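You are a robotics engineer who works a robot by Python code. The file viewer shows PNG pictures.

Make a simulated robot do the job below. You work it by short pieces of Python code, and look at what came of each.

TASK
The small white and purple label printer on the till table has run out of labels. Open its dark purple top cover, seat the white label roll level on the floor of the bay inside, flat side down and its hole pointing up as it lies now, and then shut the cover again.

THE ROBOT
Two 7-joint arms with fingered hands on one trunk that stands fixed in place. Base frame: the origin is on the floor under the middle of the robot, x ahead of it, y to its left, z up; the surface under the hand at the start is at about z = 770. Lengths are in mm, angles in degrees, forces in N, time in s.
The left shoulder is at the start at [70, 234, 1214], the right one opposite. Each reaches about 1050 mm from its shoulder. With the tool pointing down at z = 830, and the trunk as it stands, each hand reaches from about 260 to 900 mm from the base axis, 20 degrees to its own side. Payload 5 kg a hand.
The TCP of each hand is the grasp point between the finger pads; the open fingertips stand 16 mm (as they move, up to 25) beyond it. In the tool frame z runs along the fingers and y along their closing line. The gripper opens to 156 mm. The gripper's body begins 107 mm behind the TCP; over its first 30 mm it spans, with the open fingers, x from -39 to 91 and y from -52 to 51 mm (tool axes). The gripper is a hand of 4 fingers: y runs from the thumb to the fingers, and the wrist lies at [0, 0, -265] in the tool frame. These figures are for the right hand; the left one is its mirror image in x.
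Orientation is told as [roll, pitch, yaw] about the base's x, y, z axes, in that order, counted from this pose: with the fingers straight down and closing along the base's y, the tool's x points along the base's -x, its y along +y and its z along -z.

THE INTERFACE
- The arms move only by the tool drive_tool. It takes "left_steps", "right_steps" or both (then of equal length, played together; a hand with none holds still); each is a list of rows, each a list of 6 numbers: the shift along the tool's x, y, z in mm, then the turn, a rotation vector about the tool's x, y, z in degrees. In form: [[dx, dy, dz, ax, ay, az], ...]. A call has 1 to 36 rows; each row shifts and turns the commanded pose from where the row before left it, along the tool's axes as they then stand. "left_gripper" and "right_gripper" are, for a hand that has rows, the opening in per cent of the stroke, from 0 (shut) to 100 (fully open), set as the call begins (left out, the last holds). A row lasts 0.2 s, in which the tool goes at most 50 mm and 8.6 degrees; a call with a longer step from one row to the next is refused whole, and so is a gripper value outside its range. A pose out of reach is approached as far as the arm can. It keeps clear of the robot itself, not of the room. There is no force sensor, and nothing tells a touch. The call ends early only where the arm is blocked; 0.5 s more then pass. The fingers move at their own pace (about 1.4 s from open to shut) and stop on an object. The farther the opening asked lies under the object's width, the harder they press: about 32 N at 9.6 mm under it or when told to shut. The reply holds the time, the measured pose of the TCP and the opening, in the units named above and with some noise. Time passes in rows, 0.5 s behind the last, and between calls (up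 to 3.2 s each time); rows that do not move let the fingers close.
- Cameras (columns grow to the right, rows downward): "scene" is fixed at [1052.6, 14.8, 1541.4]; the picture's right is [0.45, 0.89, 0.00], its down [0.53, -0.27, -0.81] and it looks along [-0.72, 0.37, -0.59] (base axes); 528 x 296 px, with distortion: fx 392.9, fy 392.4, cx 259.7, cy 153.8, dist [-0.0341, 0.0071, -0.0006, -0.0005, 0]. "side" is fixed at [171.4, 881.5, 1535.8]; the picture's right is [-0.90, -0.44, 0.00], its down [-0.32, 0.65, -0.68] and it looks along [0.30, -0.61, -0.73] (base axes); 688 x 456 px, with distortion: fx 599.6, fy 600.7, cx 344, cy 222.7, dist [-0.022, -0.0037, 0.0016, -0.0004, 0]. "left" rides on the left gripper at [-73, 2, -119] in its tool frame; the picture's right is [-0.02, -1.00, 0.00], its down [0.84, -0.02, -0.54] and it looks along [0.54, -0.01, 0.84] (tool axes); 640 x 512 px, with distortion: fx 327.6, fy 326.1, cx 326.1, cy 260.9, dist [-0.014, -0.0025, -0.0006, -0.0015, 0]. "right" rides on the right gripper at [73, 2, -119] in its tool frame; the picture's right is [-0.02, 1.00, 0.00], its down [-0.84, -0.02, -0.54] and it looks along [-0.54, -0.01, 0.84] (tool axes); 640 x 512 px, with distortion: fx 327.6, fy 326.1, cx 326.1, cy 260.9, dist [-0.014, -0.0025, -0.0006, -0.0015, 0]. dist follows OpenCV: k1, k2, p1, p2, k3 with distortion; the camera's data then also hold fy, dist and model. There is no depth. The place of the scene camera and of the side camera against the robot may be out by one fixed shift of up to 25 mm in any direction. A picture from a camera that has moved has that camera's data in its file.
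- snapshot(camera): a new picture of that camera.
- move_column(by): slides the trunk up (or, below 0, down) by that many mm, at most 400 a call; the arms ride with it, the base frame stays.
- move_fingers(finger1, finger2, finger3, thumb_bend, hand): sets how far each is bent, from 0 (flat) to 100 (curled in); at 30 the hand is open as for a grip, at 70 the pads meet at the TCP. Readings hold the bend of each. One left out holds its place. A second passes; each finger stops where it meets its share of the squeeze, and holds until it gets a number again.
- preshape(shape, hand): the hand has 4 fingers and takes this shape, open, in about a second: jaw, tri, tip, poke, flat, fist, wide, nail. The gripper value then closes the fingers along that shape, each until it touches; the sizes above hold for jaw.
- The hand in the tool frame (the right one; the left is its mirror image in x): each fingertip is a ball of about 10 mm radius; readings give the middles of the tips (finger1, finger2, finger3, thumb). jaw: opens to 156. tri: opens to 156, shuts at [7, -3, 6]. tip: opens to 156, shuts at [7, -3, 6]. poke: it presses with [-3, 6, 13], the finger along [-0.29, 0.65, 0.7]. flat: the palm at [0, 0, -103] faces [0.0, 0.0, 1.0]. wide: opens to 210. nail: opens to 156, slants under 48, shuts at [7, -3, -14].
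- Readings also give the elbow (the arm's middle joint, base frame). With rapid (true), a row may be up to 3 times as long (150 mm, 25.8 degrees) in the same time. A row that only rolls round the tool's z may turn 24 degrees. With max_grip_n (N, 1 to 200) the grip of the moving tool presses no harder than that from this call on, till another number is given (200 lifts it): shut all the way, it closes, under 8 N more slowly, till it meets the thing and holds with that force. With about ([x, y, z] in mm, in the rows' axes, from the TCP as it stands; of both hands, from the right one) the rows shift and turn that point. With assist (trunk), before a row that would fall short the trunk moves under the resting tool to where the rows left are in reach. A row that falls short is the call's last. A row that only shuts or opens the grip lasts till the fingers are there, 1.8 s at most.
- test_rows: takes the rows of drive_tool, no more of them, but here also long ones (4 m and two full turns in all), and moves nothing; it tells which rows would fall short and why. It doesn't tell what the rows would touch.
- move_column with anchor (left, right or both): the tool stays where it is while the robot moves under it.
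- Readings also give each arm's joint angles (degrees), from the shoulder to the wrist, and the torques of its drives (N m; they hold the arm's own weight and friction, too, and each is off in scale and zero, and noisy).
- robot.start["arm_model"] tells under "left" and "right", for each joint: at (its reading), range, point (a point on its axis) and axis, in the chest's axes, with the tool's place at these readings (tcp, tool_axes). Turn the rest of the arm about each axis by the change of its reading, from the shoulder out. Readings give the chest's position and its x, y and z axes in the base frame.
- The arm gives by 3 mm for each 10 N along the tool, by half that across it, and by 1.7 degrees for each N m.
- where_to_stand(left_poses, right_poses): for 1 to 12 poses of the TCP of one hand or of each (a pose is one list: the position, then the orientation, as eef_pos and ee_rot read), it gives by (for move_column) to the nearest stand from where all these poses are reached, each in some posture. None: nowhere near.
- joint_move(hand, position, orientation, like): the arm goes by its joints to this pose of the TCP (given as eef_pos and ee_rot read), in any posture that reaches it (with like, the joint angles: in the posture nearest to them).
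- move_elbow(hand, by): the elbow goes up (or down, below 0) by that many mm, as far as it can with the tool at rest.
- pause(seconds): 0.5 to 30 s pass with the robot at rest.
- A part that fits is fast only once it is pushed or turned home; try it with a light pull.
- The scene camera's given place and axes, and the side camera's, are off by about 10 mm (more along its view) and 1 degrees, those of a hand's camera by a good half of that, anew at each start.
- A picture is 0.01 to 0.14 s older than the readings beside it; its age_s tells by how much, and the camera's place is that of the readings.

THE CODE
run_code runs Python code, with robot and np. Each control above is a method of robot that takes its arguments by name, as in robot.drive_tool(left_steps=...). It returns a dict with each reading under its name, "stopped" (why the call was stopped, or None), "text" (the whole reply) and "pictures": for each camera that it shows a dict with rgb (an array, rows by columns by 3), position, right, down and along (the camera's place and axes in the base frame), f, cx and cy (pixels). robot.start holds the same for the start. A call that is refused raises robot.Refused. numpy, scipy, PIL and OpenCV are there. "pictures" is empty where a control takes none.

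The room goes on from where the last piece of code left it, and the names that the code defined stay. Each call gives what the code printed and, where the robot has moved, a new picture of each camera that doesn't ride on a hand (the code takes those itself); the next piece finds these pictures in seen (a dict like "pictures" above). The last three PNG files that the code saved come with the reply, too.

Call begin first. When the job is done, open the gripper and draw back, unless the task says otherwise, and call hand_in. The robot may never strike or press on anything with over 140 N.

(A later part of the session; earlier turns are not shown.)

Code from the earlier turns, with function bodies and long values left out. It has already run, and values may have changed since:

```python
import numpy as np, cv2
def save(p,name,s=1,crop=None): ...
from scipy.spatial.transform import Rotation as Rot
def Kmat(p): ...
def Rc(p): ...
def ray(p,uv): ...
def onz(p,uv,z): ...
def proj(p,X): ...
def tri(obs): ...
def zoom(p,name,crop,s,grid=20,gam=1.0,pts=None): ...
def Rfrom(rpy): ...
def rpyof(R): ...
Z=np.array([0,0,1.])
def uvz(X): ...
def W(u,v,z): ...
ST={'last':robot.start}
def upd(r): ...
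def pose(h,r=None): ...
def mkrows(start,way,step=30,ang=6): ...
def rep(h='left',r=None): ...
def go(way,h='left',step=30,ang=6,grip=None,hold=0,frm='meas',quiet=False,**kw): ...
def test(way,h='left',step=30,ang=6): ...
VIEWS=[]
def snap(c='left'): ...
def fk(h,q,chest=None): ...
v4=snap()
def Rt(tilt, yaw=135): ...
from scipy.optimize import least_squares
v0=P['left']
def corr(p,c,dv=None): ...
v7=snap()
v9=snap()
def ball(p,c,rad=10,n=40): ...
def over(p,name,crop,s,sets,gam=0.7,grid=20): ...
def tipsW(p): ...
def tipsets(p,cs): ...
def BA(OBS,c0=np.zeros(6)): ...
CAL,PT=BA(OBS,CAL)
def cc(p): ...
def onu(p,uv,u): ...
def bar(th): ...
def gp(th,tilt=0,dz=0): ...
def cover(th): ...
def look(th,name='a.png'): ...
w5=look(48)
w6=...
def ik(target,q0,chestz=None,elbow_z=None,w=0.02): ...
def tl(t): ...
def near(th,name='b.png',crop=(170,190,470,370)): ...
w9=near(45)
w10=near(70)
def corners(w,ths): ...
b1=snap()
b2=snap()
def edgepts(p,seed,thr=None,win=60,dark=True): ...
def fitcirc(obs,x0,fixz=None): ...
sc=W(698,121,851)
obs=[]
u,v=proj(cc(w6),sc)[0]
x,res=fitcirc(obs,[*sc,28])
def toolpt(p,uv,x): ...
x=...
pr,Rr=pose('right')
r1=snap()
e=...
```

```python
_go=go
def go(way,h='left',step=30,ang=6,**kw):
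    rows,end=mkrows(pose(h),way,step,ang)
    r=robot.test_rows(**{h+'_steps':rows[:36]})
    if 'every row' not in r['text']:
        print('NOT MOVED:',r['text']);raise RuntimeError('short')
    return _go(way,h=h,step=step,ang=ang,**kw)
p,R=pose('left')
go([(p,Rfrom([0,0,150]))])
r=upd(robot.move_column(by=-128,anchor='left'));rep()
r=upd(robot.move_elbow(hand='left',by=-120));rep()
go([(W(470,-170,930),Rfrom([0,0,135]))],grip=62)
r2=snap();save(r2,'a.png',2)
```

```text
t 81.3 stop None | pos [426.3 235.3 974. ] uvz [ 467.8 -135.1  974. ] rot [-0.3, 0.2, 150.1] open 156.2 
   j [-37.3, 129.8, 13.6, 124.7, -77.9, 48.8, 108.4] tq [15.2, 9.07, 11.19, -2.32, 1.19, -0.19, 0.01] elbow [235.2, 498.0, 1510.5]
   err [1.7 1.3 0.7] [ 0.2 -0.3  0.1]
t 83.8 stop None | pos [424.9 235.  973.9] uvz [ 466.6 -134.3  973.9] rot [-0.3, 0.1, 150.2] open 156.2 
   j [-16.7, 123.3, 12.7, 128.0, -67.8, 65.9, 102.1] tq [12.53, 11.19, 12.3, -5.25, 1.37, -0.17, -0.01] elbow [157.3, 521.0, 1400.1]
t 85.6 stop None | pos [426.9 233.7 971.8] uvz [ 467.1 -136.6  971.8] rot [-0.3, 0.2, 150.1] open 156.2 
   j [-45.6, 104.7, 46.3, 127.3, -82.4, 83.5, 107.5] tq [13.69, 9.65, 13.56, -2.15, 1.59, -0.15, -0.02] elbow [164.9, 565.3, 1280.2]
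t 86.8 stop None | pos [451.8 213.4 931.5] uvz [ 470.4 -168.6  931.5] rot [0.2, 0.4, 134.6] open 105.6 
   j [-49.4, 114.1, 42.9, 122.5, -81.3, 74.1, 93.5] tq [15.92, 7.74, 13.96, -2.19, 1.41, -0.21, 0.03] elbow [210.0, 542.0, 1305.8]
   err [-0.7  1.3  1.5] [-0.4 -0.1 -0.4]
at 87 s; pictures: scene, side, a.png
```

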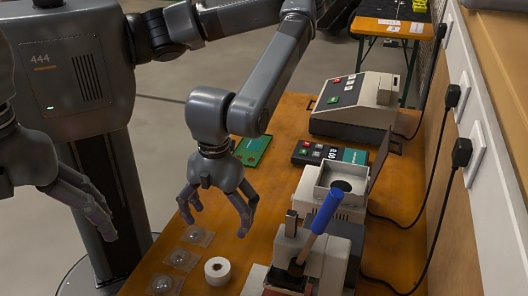

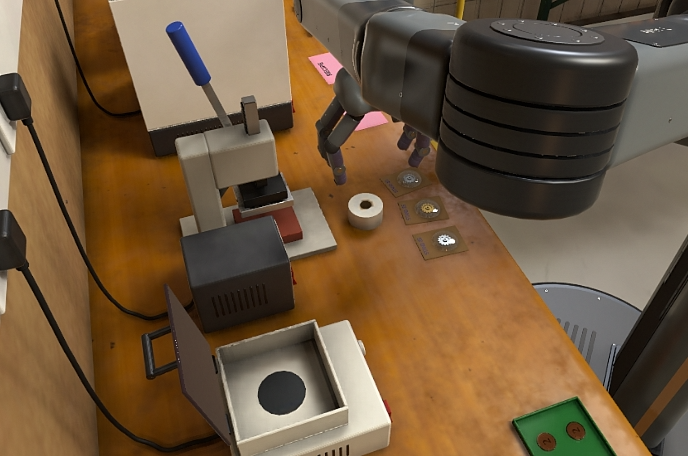

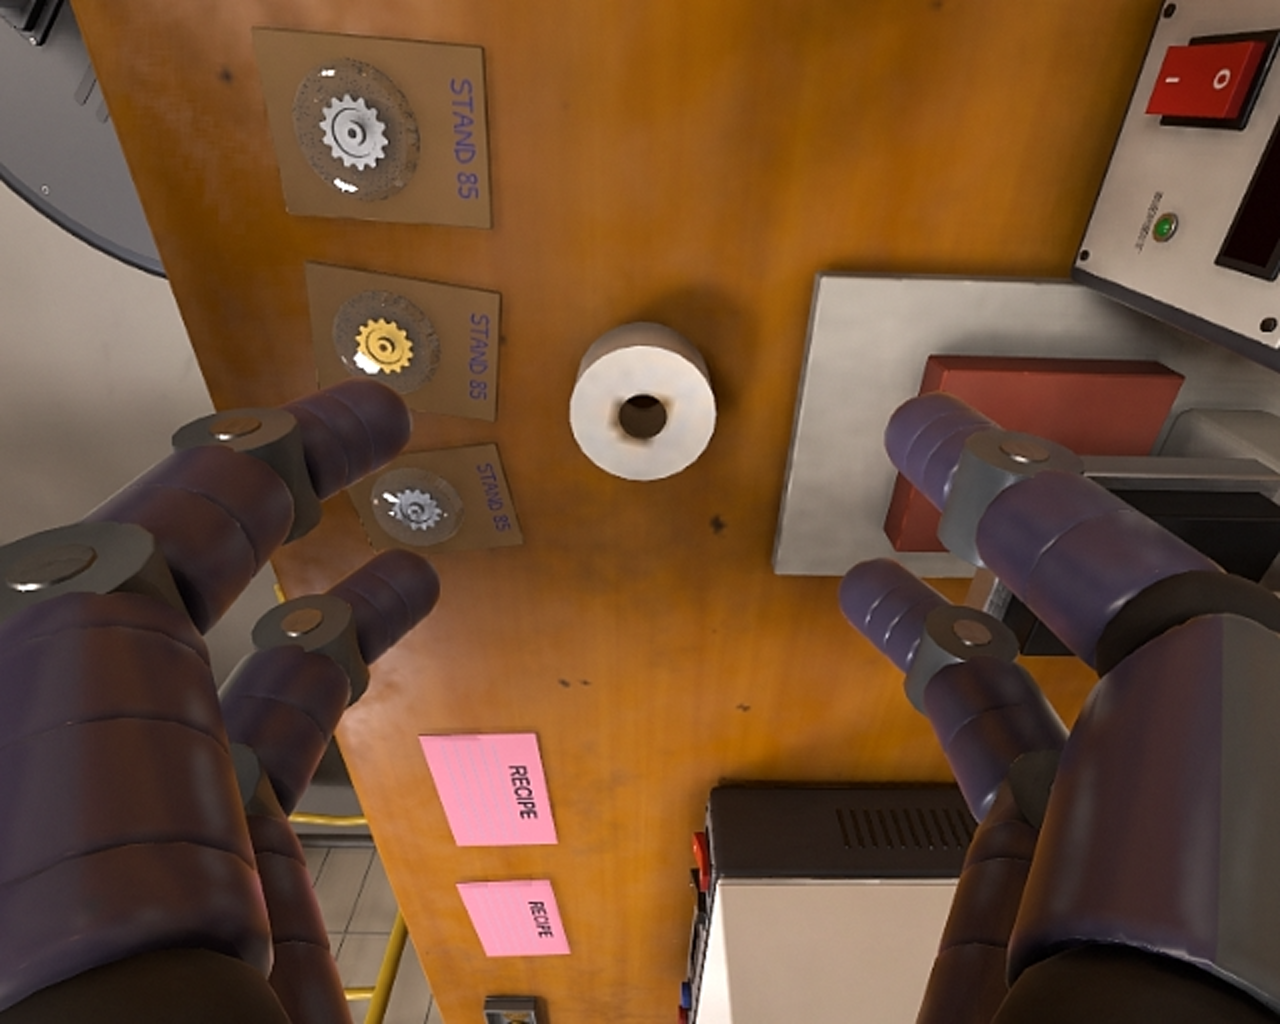

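```python
go([(W(470,-196,865),Rfrom([0,0,135]))],grip=50)
r3=snap();save(r3,'a.png',2)
c0=W(470.6,-196,802);obs=[]
for p in (r1,r2,r3,v0,v4):
    q=cc(p);u,v=proj(q,c0)[0];print(u,v)
zoom(r2,'b.png',(270,150,375,255),9,grid=10)
u,v=proj(cc(r3),c0)[0].astype(int);zoom(r3,'c.png',(u-70,v-80,u+70,v+60),7,grid=10)
```

```text
t 88.2 stop None | pos [473.  194.9 864.4] uvz [ 472.3 -196.6  864.4] rot [-0.2, -0.4, 135.3] open 77.5 
   j [-52.3, 127.4, 35.0, 117.1, -79.4, 60.5, 96.1] tq [18.11, 5.78, 12.72, -2.39, 1.28, -0.15, 0.04] elbow [267.7, 500.9, 1338.2]
   err [ 2.1  1.2 -0.6] [0.4 0.1 0.3]
251.5889354593516 164.89428563697857
321.8597800391948 205.9995998774987
322.0181779434163 209.70910752601827
573.2255001940416 67.04798564180646
204.59038307007185 375.79084993158597
at 88 s; pictures: scene, side, a.png, b.png, c.png
```

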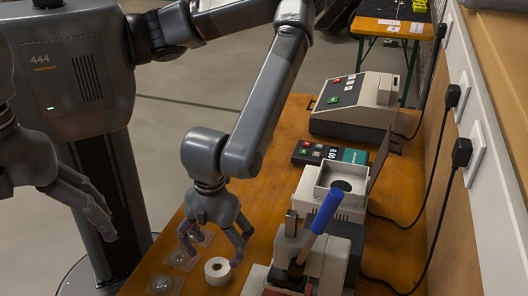

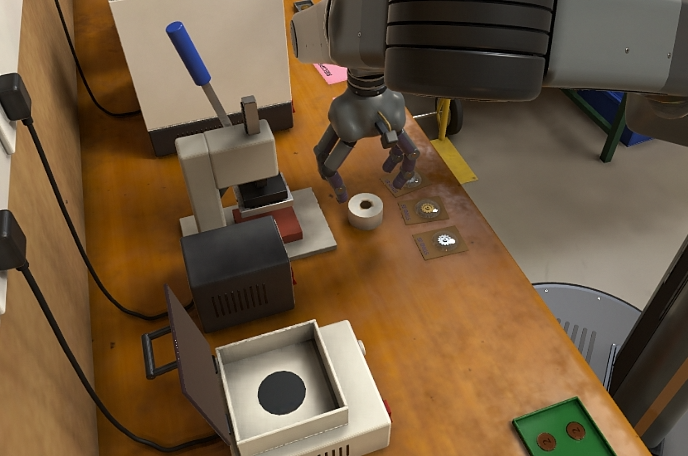

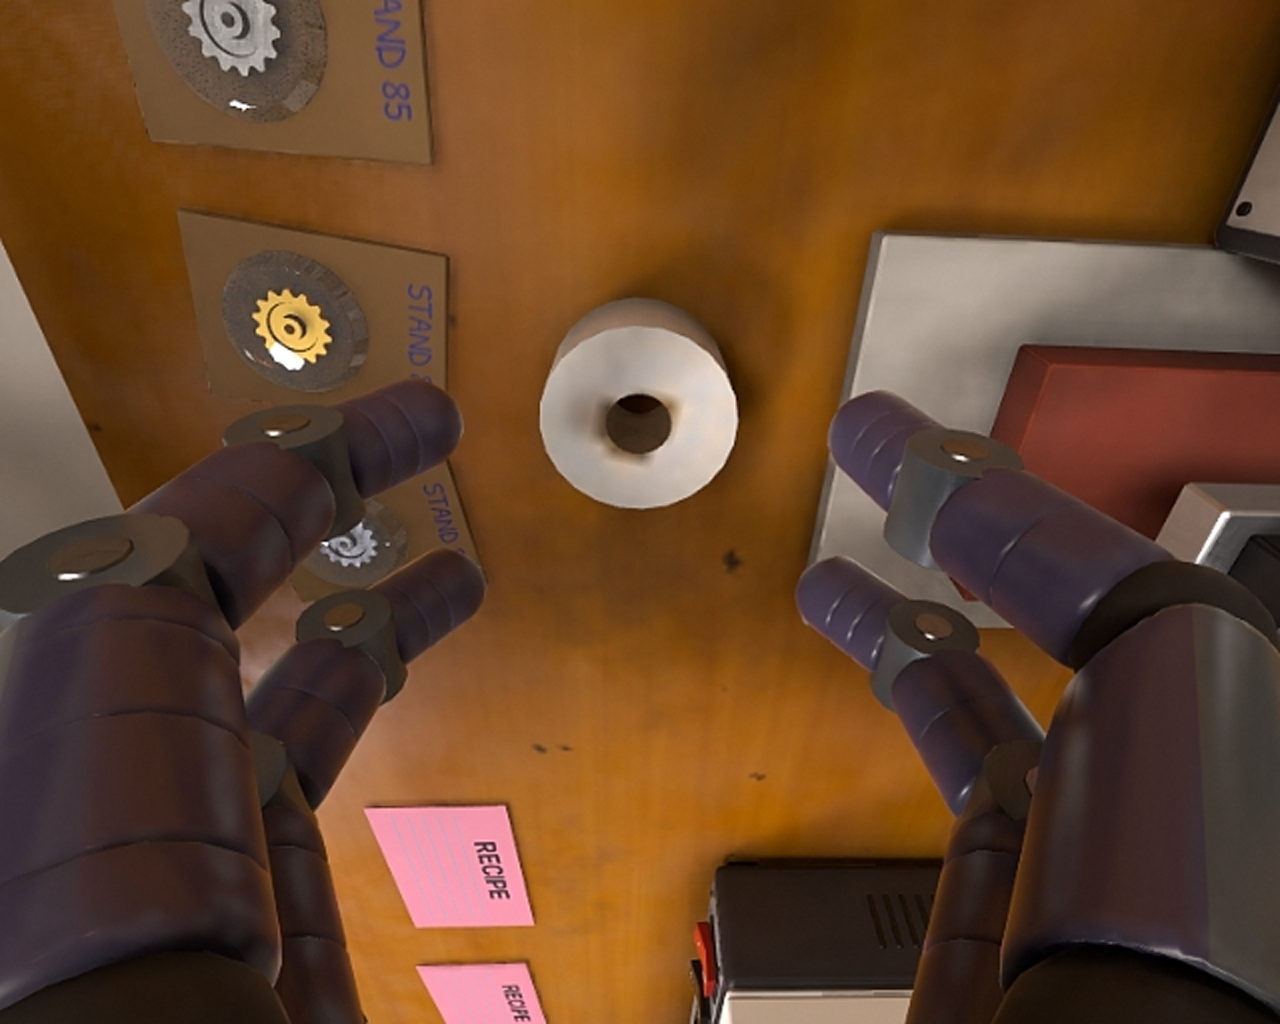

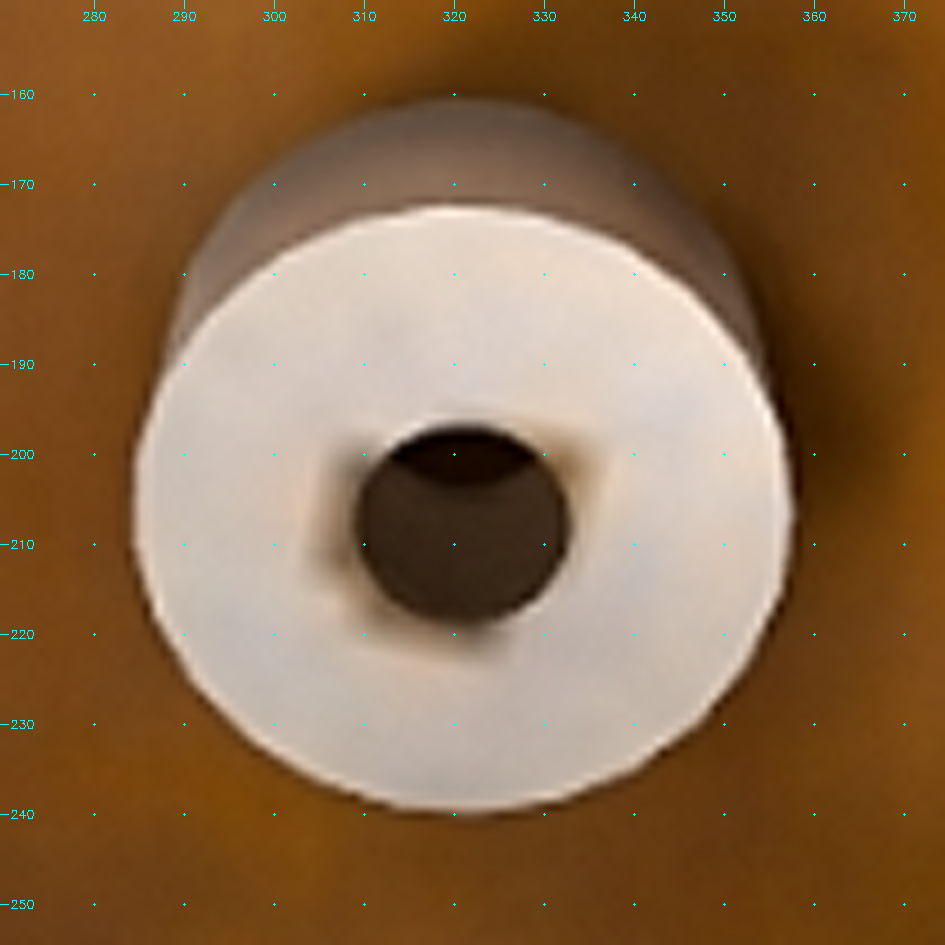

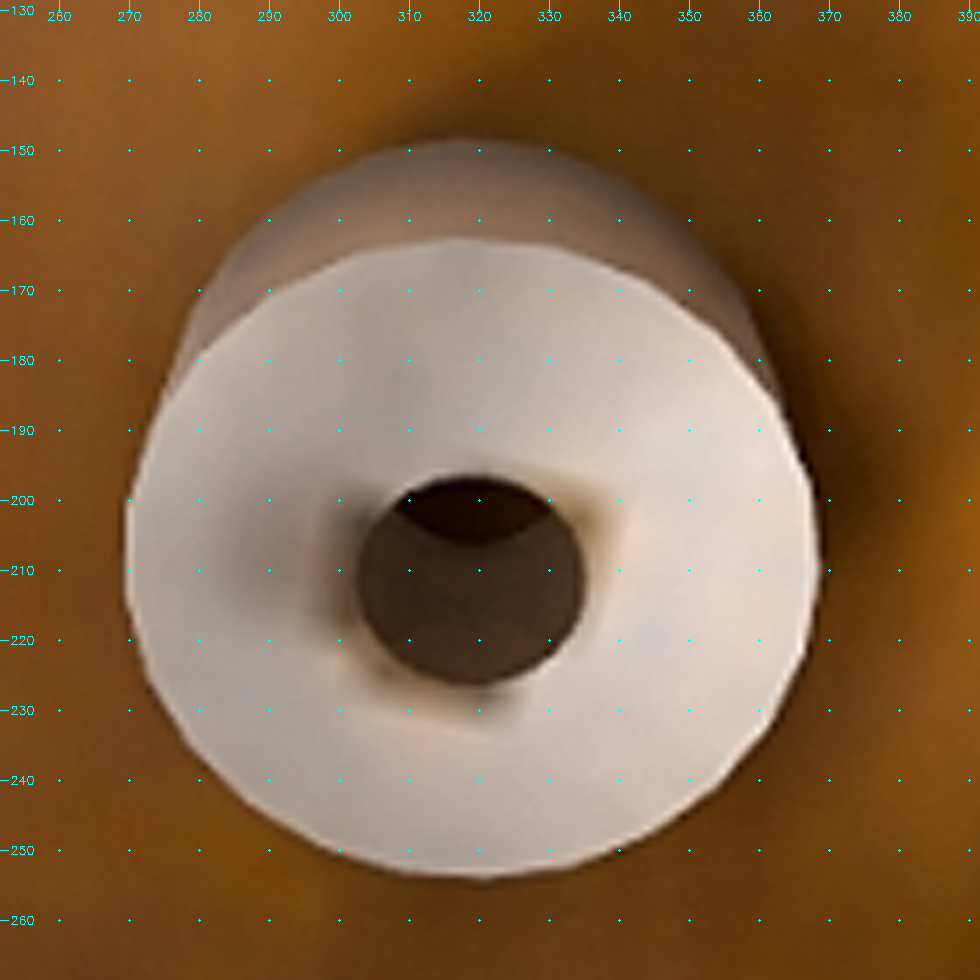

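```python
E=[(cc(r1),np.array([(217,158),(245,129.5),(285,168),(256,197),(232,187.5),(270,139)])),
(cc(r2),np.array([(284.3,205),(320,172.3),(357.8,207),(322,240),(292,227),(345,180.5)])),
(cc(r3),np.array([(269.5,206),(318,162.6),(368.6,210),(320,254),(280,179),(355,240)]))]
x,res=fitcirc(E,[*c0,28]);print(uvz(x[:3]),x[3],res)
X,e=tri([(cc(r1),(251.2,164.5)),(cc(r2),(321,208)),(cc(r3),(318.8,211.5)),(cc(v0),(573.2,68.7)),(cc(v4),(205.4,375))]);print(uvz(X),e)
for p,uv in [(r2,(321,160.5)),(r3,(318,148.3))]:
    print([ (z,np.round(np.linalg.norm(onz(cc(p),uv,z)[:2]-x[:2]),1)) for z in (766,769,772,775)])
for o in [[(r1,(189,193)),(r2,(358,262)),(r3,(365.5,280)),(v4,(238.3,386))],[(r1,(392.5,93.7)),(r2,(241.5,23))],[(r1,(298,88)),(r2,(250,145.5)),(r3,(224.5,127.5))],[(r1,(310.5,226.5)),(r2,(410.5,138.5)),(r3,(441,117.5))]]:
    X,e=tri([(cc(p),uv) for p,uv in o]);print(uvz(X),e)
ROLL=x.copy()
```

```text
[ 469.3 -195.4  806.8] 29.00690561352982 0.35984588737914613
[ 469.7 -196.9  801. ] [array([-0.5, -0.9]), array([-0.2, -1.6]), array([ 1.7, -1.2]), array([ 0.4, -1.6]), array([-1.1,  0.6])]
[(766, np.float64(25.8)), (769, np.float64(26.7)), (772, np.float64(27.6)), (775, np.float64(28.4))]
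[(766, np.float64(26.4)), (769, np.float64(27.2)), (772, np.float64(27.9)), (775, np.float64(28.6))]
[ 509.8 -271.3  767.6] [array([-1.3, -1.1]), array([ 0.5, -1. ]), array([ 1.8, -0.4]), array([-0.4,  0.3])]
[413.2 -74.3 775.6] [array([-0.8,  0.4]), array([-0.6, -1.2])]
[ 411.2 -156.3  774.3] [array([-0.7,  0.4]), array([-0.2, -0.3]), array([-0.3, -0.7])]
[ 536.9 -144.5  787. ] [array([-0.1, -0.4]), array([-1., -0.]), array([ 2.2, -0.1])]
at 88 s; pictures: none, as the robot has not moved
```

```python
RC=W(469.5,-196.0,0);RY=Rfrom([0,0,180]);OF2=np.array([22,0,9.0])
def rp(c,z,R=RY): return (np.array([c[0],c[1],z])-R@OF2,R)
p,R=pose('left')
go([(p+Z*30,R),rp(RC,885)])
r=upd(robot.move_fingers(finger1=8,finger2=47,finger3=47,thumb_bend=8,hand='left'));r=upd(robot.pause(seconds=0.6));print(r['left_fingertips'],r['left_bend'])
go([rp(RC,835)],step=15)
def circ(c,z,rad=29.2,n=36):
    t=np.linspace(0,2*np.pi,n,endpoint=False);return np.c_[c[0]+rad*np.cos(t),c[1]+rad*np.sin(t),np.full(n,z)]
r4=snap();r4['tips']=ST['last']['left_fingertips']
over(r4,'a.png',(0,0,640,512),2,[(cc(r4),circ(RC,804),(0,255,0)),(cc(r4),circ(RC,772),(255,0,0))]+tipsets(r4,[(CAL,(255,255,0))]),grid=40)
print([uvz(x) for x in tipsW(r4)])
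```

```text
t 90.5 stop None | pos [445.  192.1 893.2] uvz [ 450.5 -178.8  893.2] rot [0.0, -0.1, 179.9] open 77.9 
   j [-44.3, 125.7, 30.7, 122.6, -77.4, 61.2, 141.5] tq [16.86, 7.45, 12.96, -3.13, 1.51, 0.0, -0.08] elbow [241.1, 507.7, 1354.7]
   err [-3.6 -1.3 -0.8] [ 0.   0.1 -0.1]
[[-22.5, 108.5, -5.2], [21.9, 53.9, 7.0], [22.2, -53.7, 7.3], [-23.2, -112.4, -6.9]] [13.0, 47.0, 47.0, 25.0]
t 93.6 stop None | pos [451.6 193.  845.4] uvz [ 455.8 -182.9  845.4] rot [0.0, -0.2, 179.9] open 213.4 
   j [-50.5, 129.0, 30.1, 119.9, -80.2, 55.7, 143.0] tq [18.02, 5.71, 12.42, -2.04, 1.27, -0.13, 0.01] elbow [270.7, 497.3, 1344.0]
   err [ 3.  -0.4  1.4] [ 0.   0.2 -0.1]
[array([ 359.5, -248.1,  853.8]), array([ 433.1, -236.4,  838.3]), array([ 509.5, -160.7,  838. ]), array([522. , -86.3, 854.5])]
at 94 s; pictures: scene, side, a.png
```

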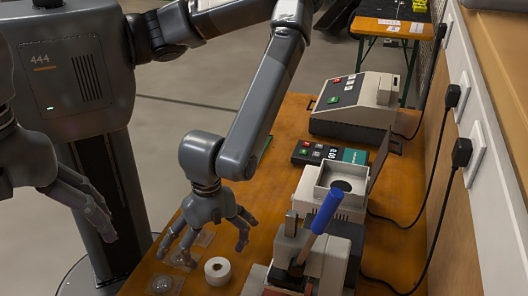

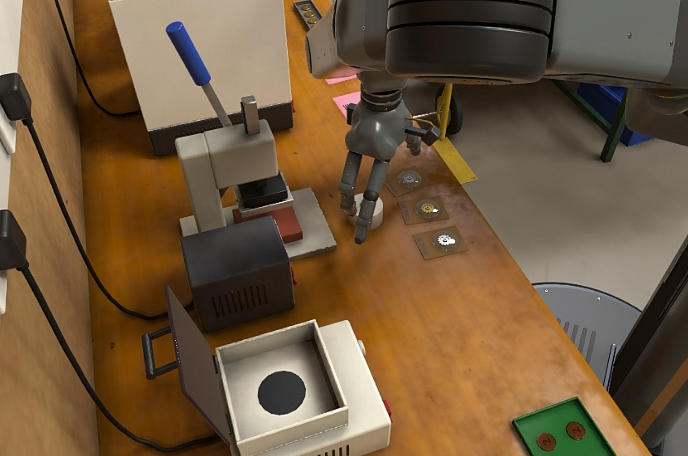

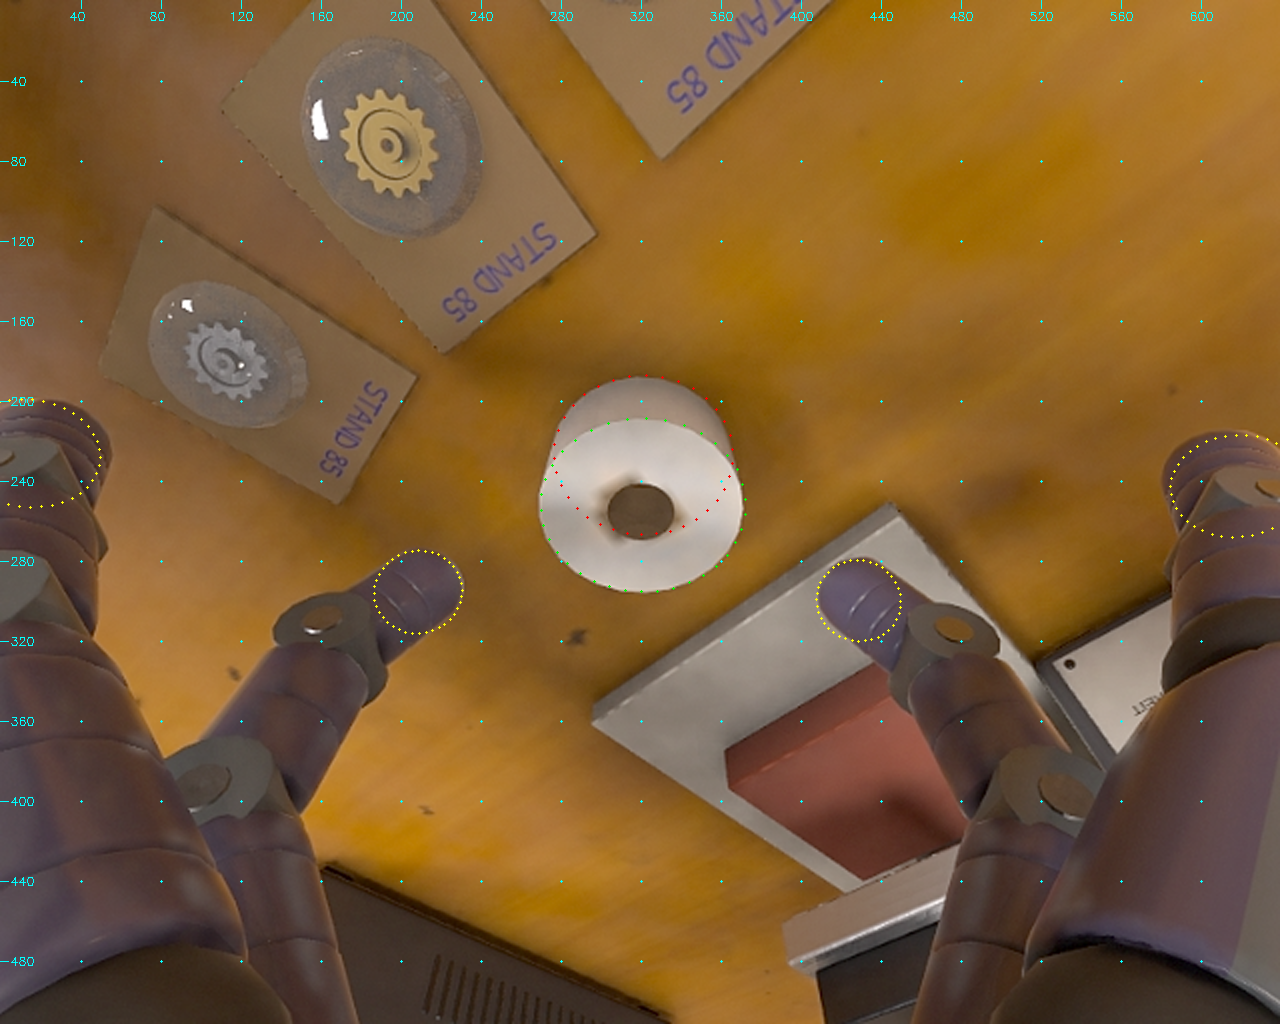

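```python
def avgpose(n=4):
    ps=[];Rs=[]
    for i in range(n):
        r=upd(robot.snapshot(camera='left'));p,R=pose('left');ps.append(p);Rs.append(R)
    return np.mean(ps,0),Rot.from_matrix(np.array(Rs)).mean().as_matrix()
def fine(target,step=10,tol=0.8,n=2,**kw):
    go([target],step=step,hold=3,quiet=True,**kw)
    for i in range(n):
        p,R=pose('left');e=p-target[0]
        if np.linalg.norm(e)<tol: break
        _go([target],hold=3,quiet=True)
    rep();print('   err',pose('left')[0]-target[0])
fine(rp(RC,795),max_grip_n=20)
r5=snap();r5['tips']=ST['last']['left_fingertips']
over(r5,'a.png',(150,170,490,400),4,[(cc(r5),circ(RC,804),(0,255,0)),(cc(r5),circ(RC,772),(255,0,0))]+tipsets(r5,[(CAL,(255,255,0))]))
print([uvz(x) for x in tipsW(r5)],tipsW(r5)[1:3].mean(0),RC)
```

```text
t 97.7 stop None | pos [450.7 191.8 800.9] uvz [ 454.3 -183.1  800.9] rot [0.3, 0.2, 179.9] open 215.5 
   j [-55.5, 131.9, 28.9, 118.0, -83.3, 50.3, 145.1] tq [18.52, 5.14, 12.09, -1.6, 1.27, -0.05, -0.01] elbow [286.3, 484.8, 1330.9]
   err [ 2.1 -1.6 -3.1]
[array([ 358. , -248.3,  809.7]), array([ 431.6, -236.7,  794.3]), array([ 508. , -160.9,  793.4]), array([521.5, -85. , 809.8])] [472.8 191.6 793.8] [470.6 193.4   0. ]
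at 98 s; pictures: scene, side, a.png
```

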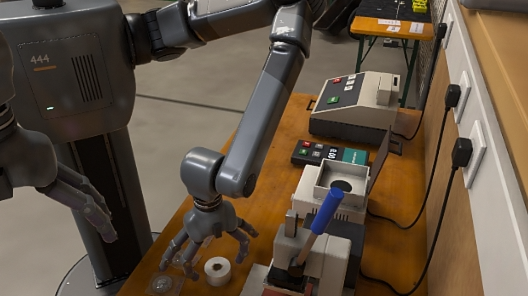

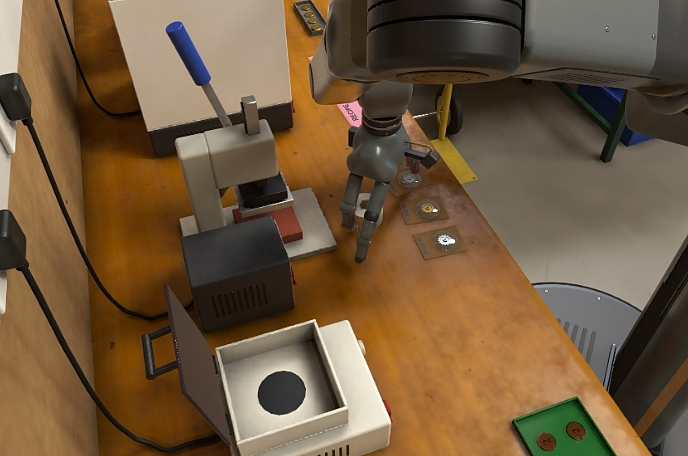

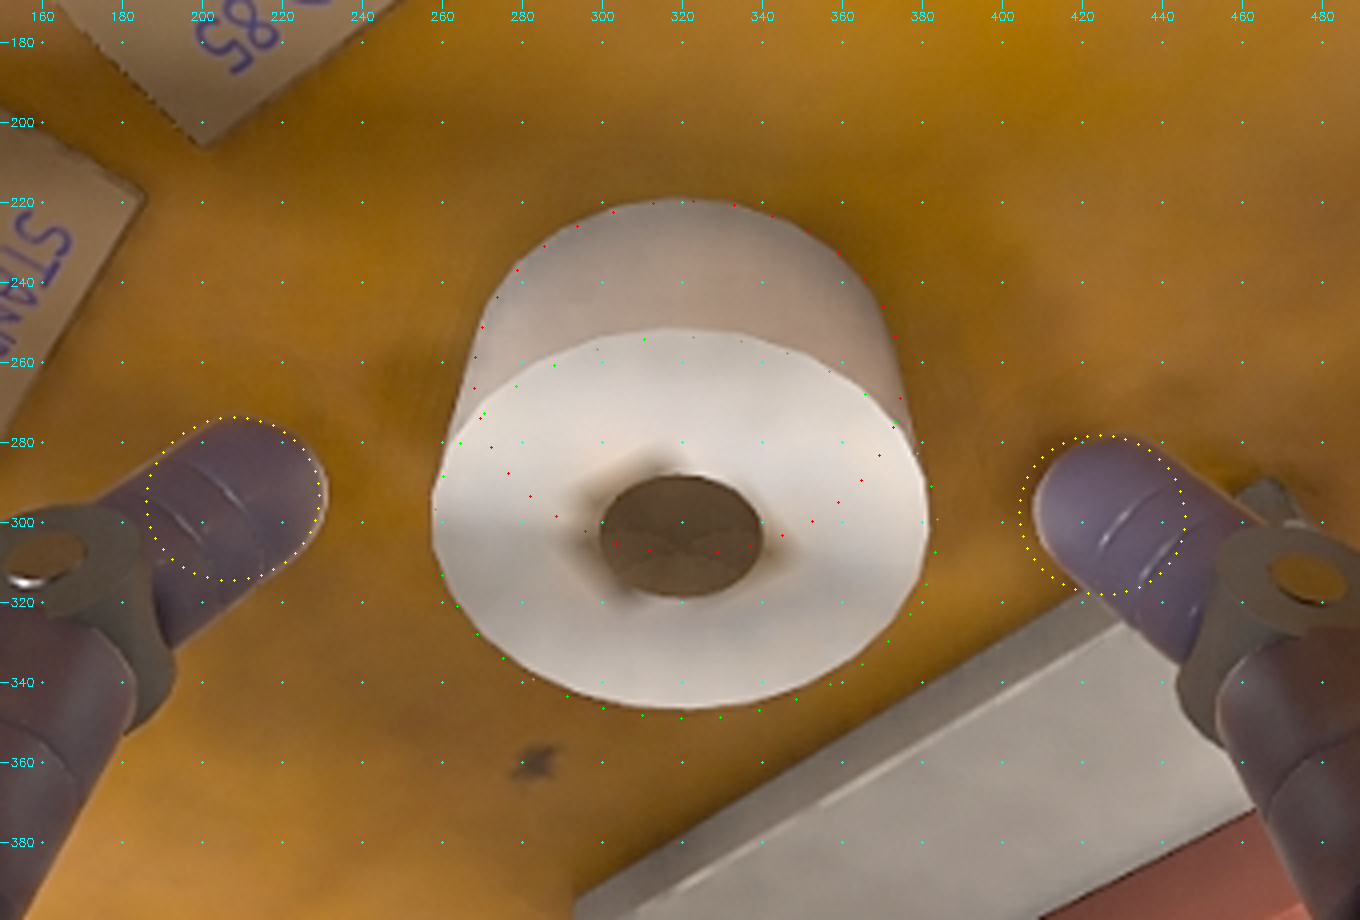

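```python
def rel(d,step=10,hold=2,**kw):
    p,R=pose('left');_go([(p+np.array(d,float),R)],step=step,hold=hold,quiet=True,**kw);rep()
rel([-3,0.8,3])
def rollview(name='a.png',c=None,ztop=804):
    c=RC if c is None else c
    w=snap();w['tips']=ST['last']['left_fingertips']
    over(w,name,(150,170,490,400),4,[(cc(w),circ(c,ztop),(0,255,0)),(cc(w),circ(c,ztop-32),(255,0,0))]+tipsets(w,[(CAL,(255,255,0))]))
    print(w['tips'],ST['last']['left_bend'],tipsW(w)[1:3].mean(0),c);return w
r6=rollview()
```

```text
t 98.4 stop None | pos [446.2 193.8 806. ] uvz [ 452.5 -178.5  806. ] rot [0.3, 0.2, 179.9] open 215.5 
   j [-54.8, 131.5, 28.7, 118.6, -83.3, 50.6, 145.2] tq [17.73, 6.0, 12.23, -2.12, 1.36, -0.07, -0.03] elbow [285.0, 486.1, 1332.0]
[[-21.8, 114.3, -8.3], [21.9, 53.9, 7.0], [22.2, -53.7, 7.3], [-22.0, -116.8, -9.6]] [8.0, 47.0, 47.0, 19.0] [468.3 193.6 798.9] [470.6 193.4   0. ]
at 98 s; pictures: scene, side, a.png
```

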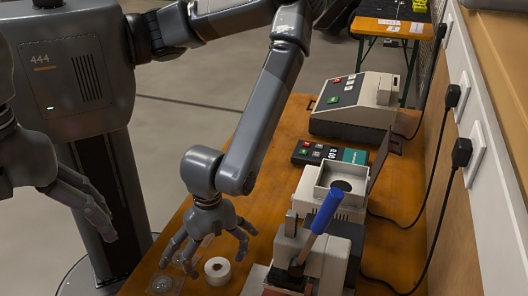

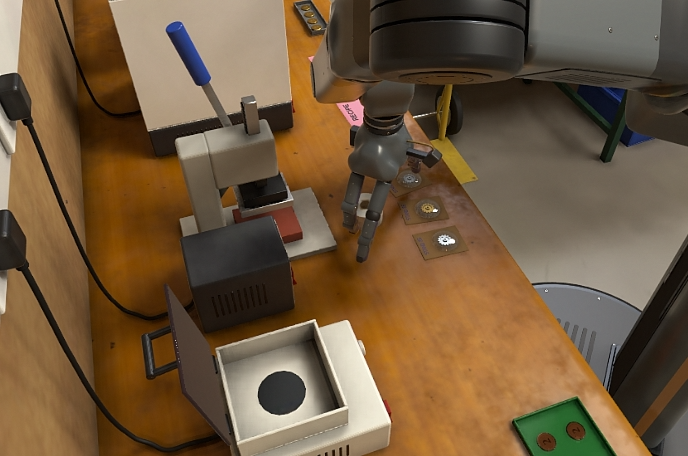

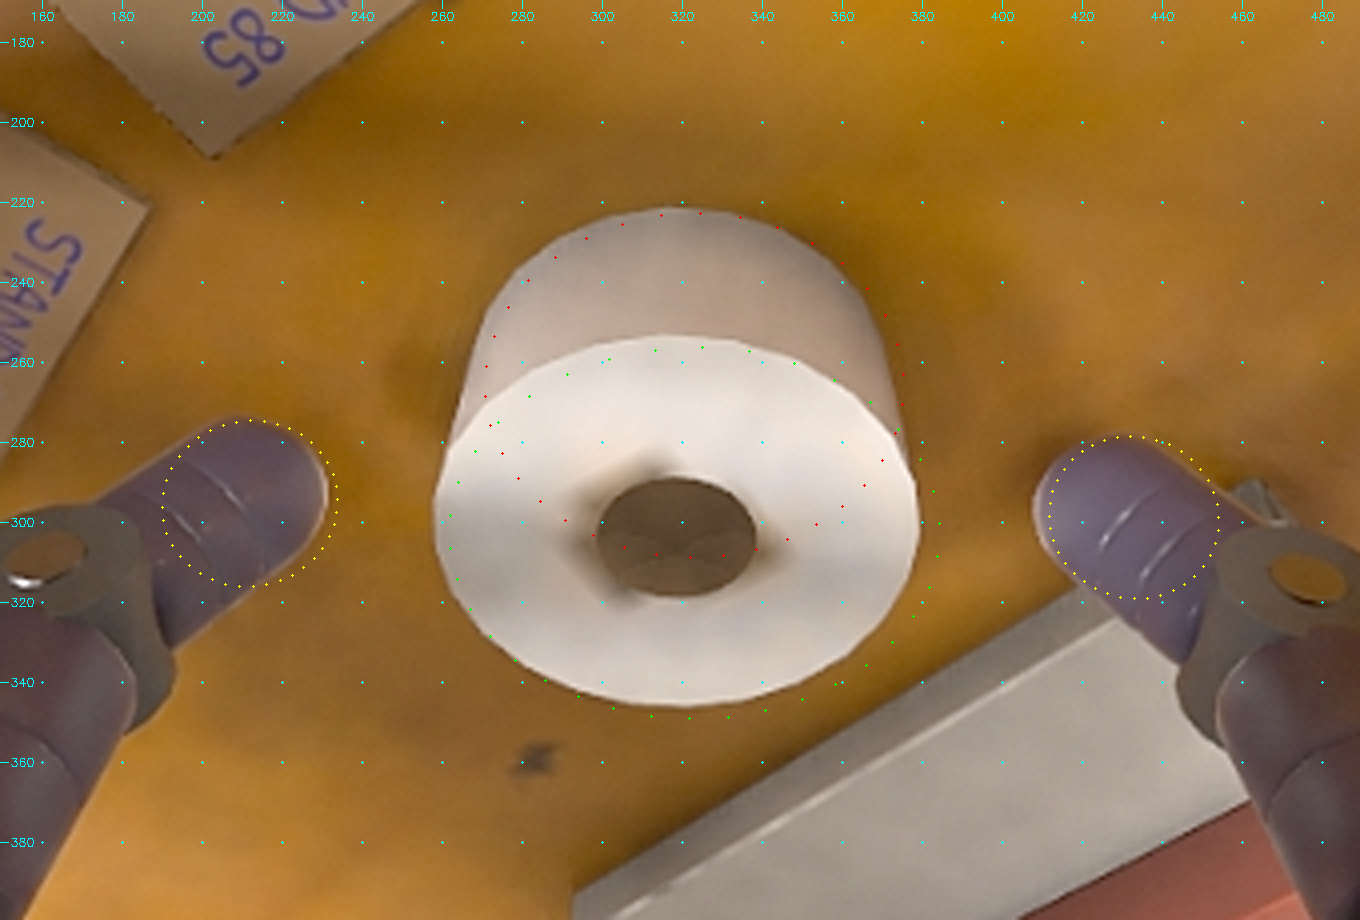

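```python
ps=[];Rs=[]
for v in VIEWS:
    t,R=v['tool'];q=cc(v);ps.append(R.T@(q['position']-t));Rs.append(R.T@Rc(q))
print(np.mean(ps,0),np.std(ps,0))
Rm=Rot.from_matrix(np.array(Rs)).mean().as_matrix()
CT=dict(VIEWS[0]);CT['position']=np.mean(ps,0);CT['right'],CT['down'],CT['along']=Rm.T
def rolltool(e,rad=29.2):
    def f(x):
        q=np.array([onz(CT,uv,x[2]) for uv in e]);return np.linalg.norm(q[:,:2]-x[:2],axis=1)-rad
    s=least_squares(f,[22,0,0.],loss='soft_l1',f_scale=0.5);return s.x,np.median(abs(s.fun))
print(rolltool([(257.7,298),(379.5,301),(318,253.3),(319,346.3)]))
print(rolltool([(257.2,298),(381.7,301),(319,251.5),(320,346.7)]))
```

```text
[ -80.1    1.8 -118. ] [1.  1.1 0.8]
(array([23.7,  0.4,  2.9]), np.float64(0.036702136548306896))
(array([21.2, -0. ,  0.4]), np.float64(0.035995858216594456))
at 98 s; pictures: none, as the robot has not moved
```

```python
rel([1.3,0,-2])
r=upd(robot.move_fingers(finger2=64,finger3=64,hand='left'))
r=upd(robot.pause(seconds=0.8));rep()
r7=rollview()
```

```text
t 99.4 stop None | pos [448.5 195.1 804. ] uvz [ 455.1 -179.2  804. ] rot [0.2, 0.2, 179.9] open 215.5 
   j [-56.1, 130.8, 29.6, 118.2, -84.3, 51.1, 145.2] tq [18.24, 5.97, 12.19, -1.34, 1.35, -0.13, 0.01] elbow [286.5, 489.6, 1327.9]
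t 101.2 stop None | pos [446.7 195.1 804.7] uvz [ 453.8 -177.9  804.7] rot [0.2, 0.3, 179.8] open 215.3 
   j [-56.0, 130.8, 29.6, 118.3, -84.3, 51.1, 145.2] tq [17.54, 5.27, 11.84, -1.75, 1.23, -0.08, -0.03] elbow [286.5, 489.6, 1327.9]
[[-21.8, 114.3, -8.3], [22.1, 36.6, 7.8], [22.9, -37.1, 7.7], [-22.2, -116.1, -10.9]] [8.0, 56.0, 56.0, 24.0] [469.2 195.2 797.1] [470.6 193.4   0. ]
at 101 s; pictures: scene, side, a.png
```

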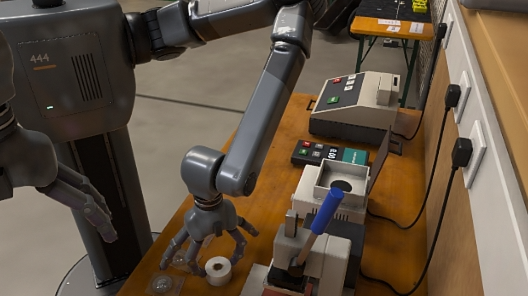

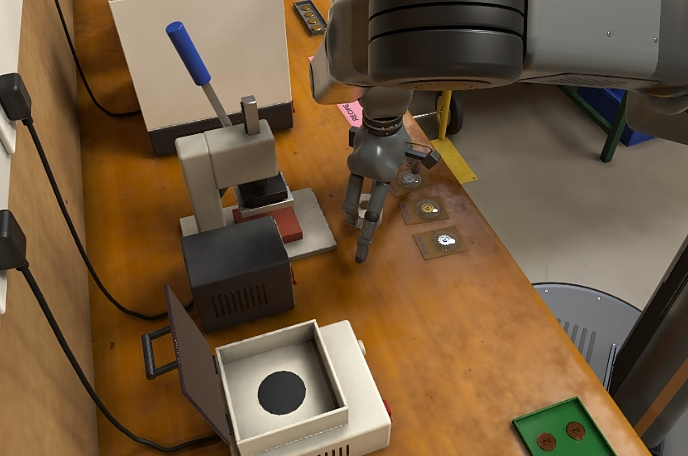

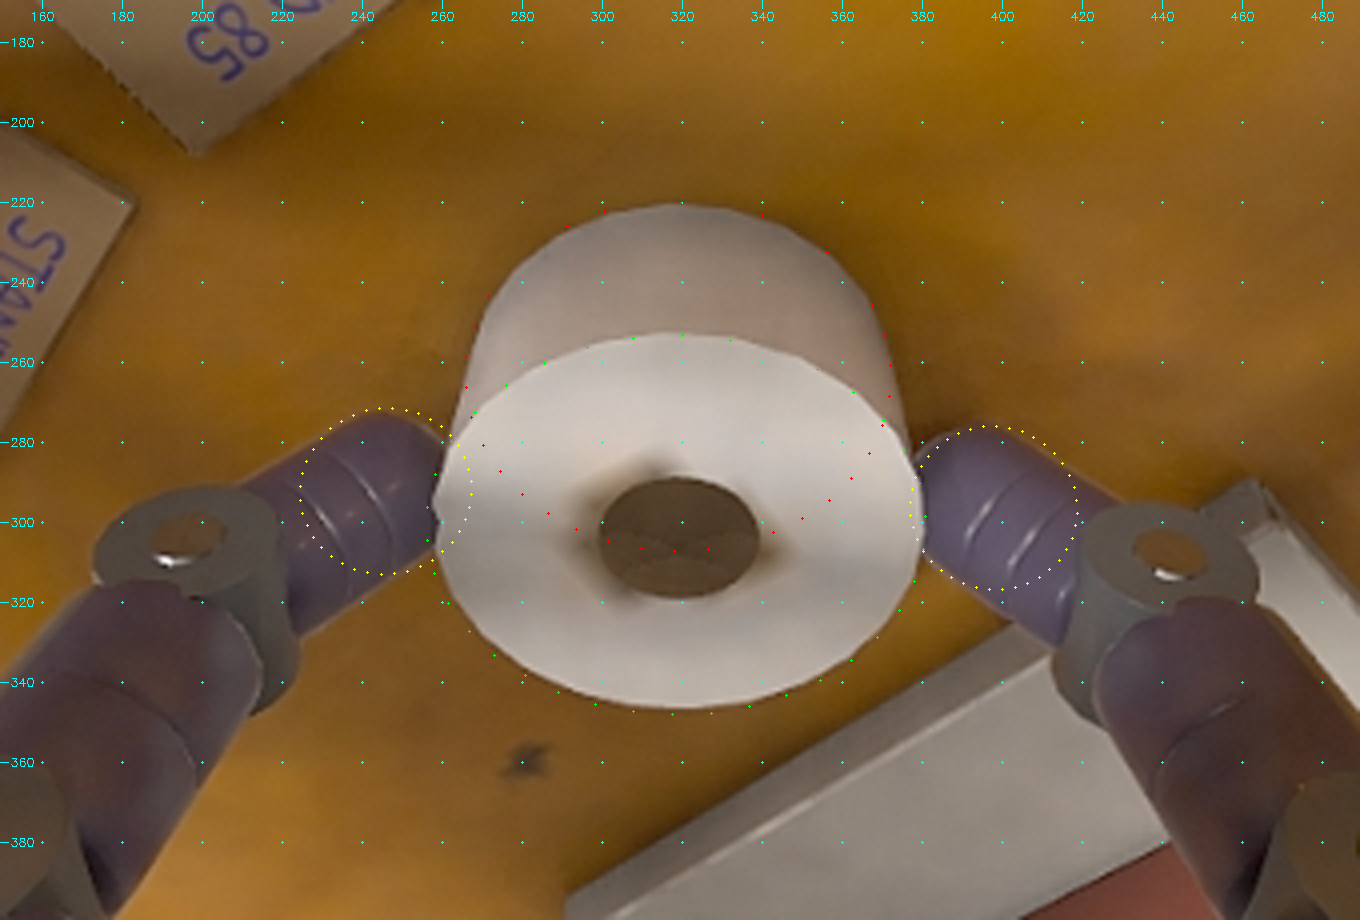

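```python
PICK=avgpose()
print(PICK[0])
rel([0,0,30],step=8)
r8=rollview(ztop=834)
```

```text
Traceback (most recent call last):
  File "code48", line 2, in <module>
    PICK=avgpose()
  File "code44", line 5, in avgpose
    r=upd(robot.snapshot(camera='left'));p,R=pose('left');ps.append(p);Rs.append(R)
                                             ~~~~^^^^^^^^
  File "code5", line 5, in pose
    r=r or ST['last'];return np.array(r[h+'_eef_pos'],float),Rfrom(r[h+'_ee_rot'])
                                      ~^^^^^^^^^^^^^^
KeyError: 'left_eef_pos'
at 101 s; pictures: none, as the robot has not moved
```

```python
def avgpose(n=3):
    ps=[];Rs=[]
    for i in range(n):
        r=upd(robot.pause(seconds=0.5));p,R=pose('left');ps.append(p);Rs.append(R)
    return np.mean(ps,0),Rot.from_matrix(np.array(Rs)).mean().as_matrix()
PICK=avgpose()
print(PICK[0])
rel([0,0,30],step=8)
r8=rollview(ztop=834)
```

```text
[446.7 195.1 804.7]
t 104.0 stop None | pos [447.4 195.8 833.5] uvz [ 454.8 -177.9  833.5] rot [0.3, 0.2, 179.9] open 215.3 
   j [-51.8, 128.9, 29.6, 120.1, -82.1, 54.2, 143.8] tq [17.48, 6.02, 12.55, -1.98, 1.35, -0.08, -0.07] elbow [270.6, 498.1, 1338.3]
[[-21.8, 114.3, -8.3], [22.1, 36.6, 7.8], [22.9, -37.1, 7.7], [-22.2, -116.1, -10.9]] [8.0, 55.0, 56.0, 24.0] [469.9 196.  825.8] [470.6 193.4   0. ]
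at 104 s; pictures: scene, side, a.png
```

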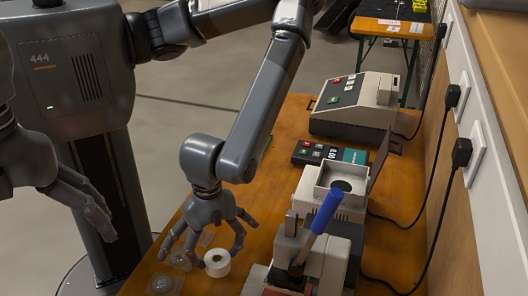

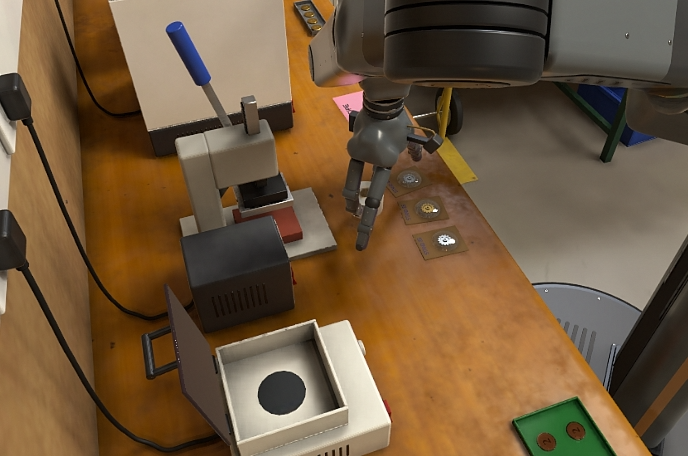

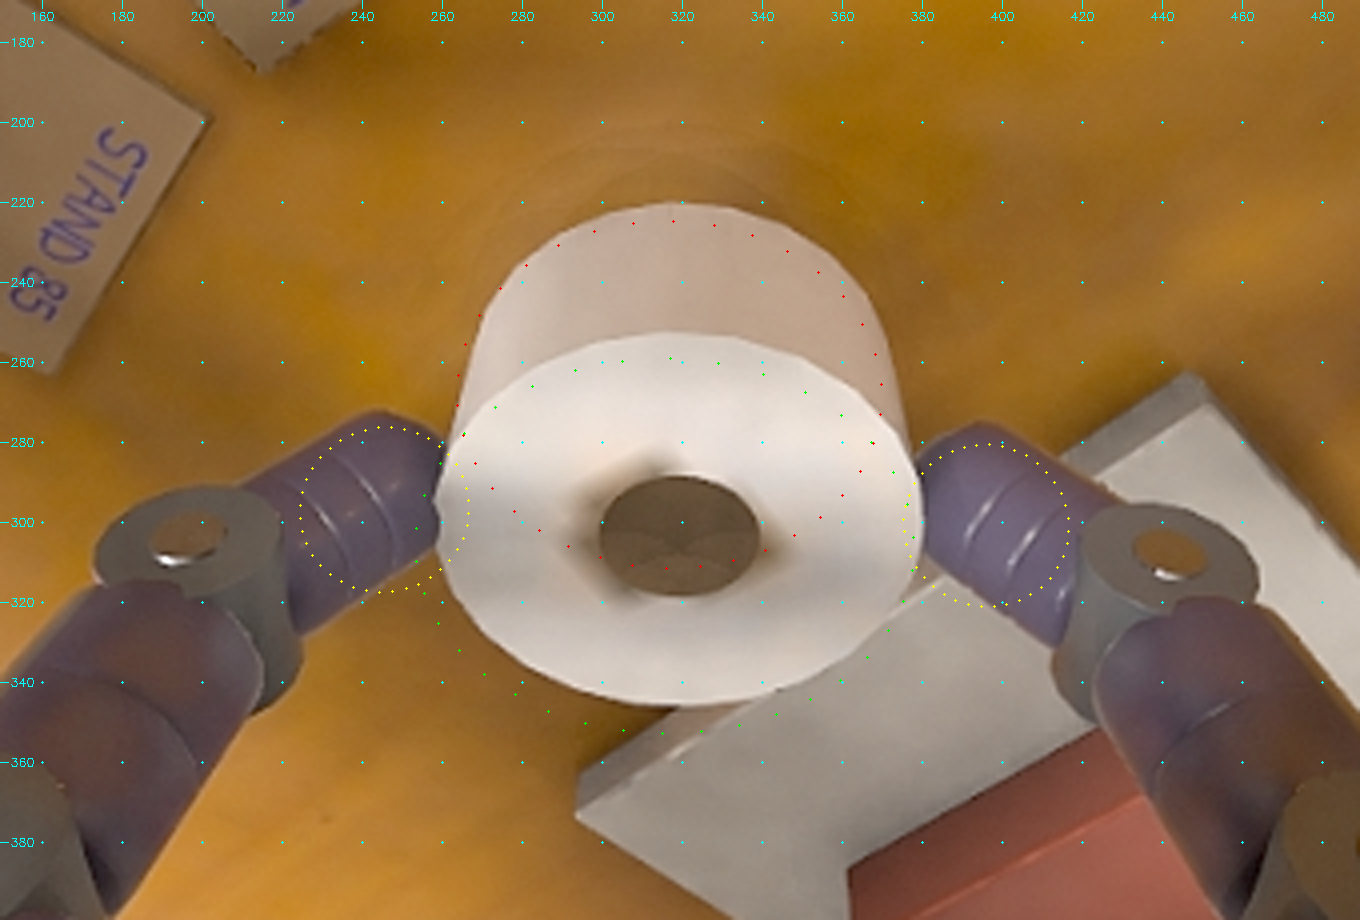

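```python
SEAT=W(699.5,121,0);OR=np.array([22.3,0,0])
def sp(z,c=None):
    c=SEAT if c is None else c
    return (np.array([c[0],c[1],z])-RY@OR,RY)
p,R=pose('left')
go([(np.array([p[0],p[1],975]),RY),(W(490,110,975),RY),sp(965)],step=22,hold=2)
def bayview(name='a.png',crop=(130,110,510,400),s=3.5):
    w=snap();w['tips']=ST['last']['left_fingertips']
    rim=[W(u,v,889.5) for u in np.linspace(639,758.5,13) for v in (61,179.5)]+[W(u,v,889.5) for v in np.linspace(61,179.5,13) for u in (639,758.5)]
    over(w,name,crop,s,[(cc(w),circ(SEAT,849,29.2),(0,255,0)),(cc(w),rim,(255,0,0))],gam=1.0)
    print(w['tips'],ST['last']['left_bend']);return w
s1=bayview(crop=(0,0,640,512),s=2)
```

```text
t 110.8 stop None | pos [388.4 578.4 964.8] uvz [683.6 134.4 964.8] rot [-0.2, 0.0, 179.8] open 215.3 
   j [-47.9, 62.8, 63.5, 107.3, -104.2, 106.6, 82.2] tq [5.19, 15.24, 15.5, 2.47, 1.41, -0.17, 0.02] elbow [-18.7, 559.8, 1118.4]
   err [ 1.6 -1.8 -0.2] [ 0.2 -0.  -0.2]
[[-21.8, 114.3, -8.3], [22.1, 36.6, 7.8], [22.9, -37.1, 7.7], [-22.2, -116.1, -10.9]] [8.0, 56.0, 56.0, 24.0]
at 111 s; pictures: scene, side, a.png
```

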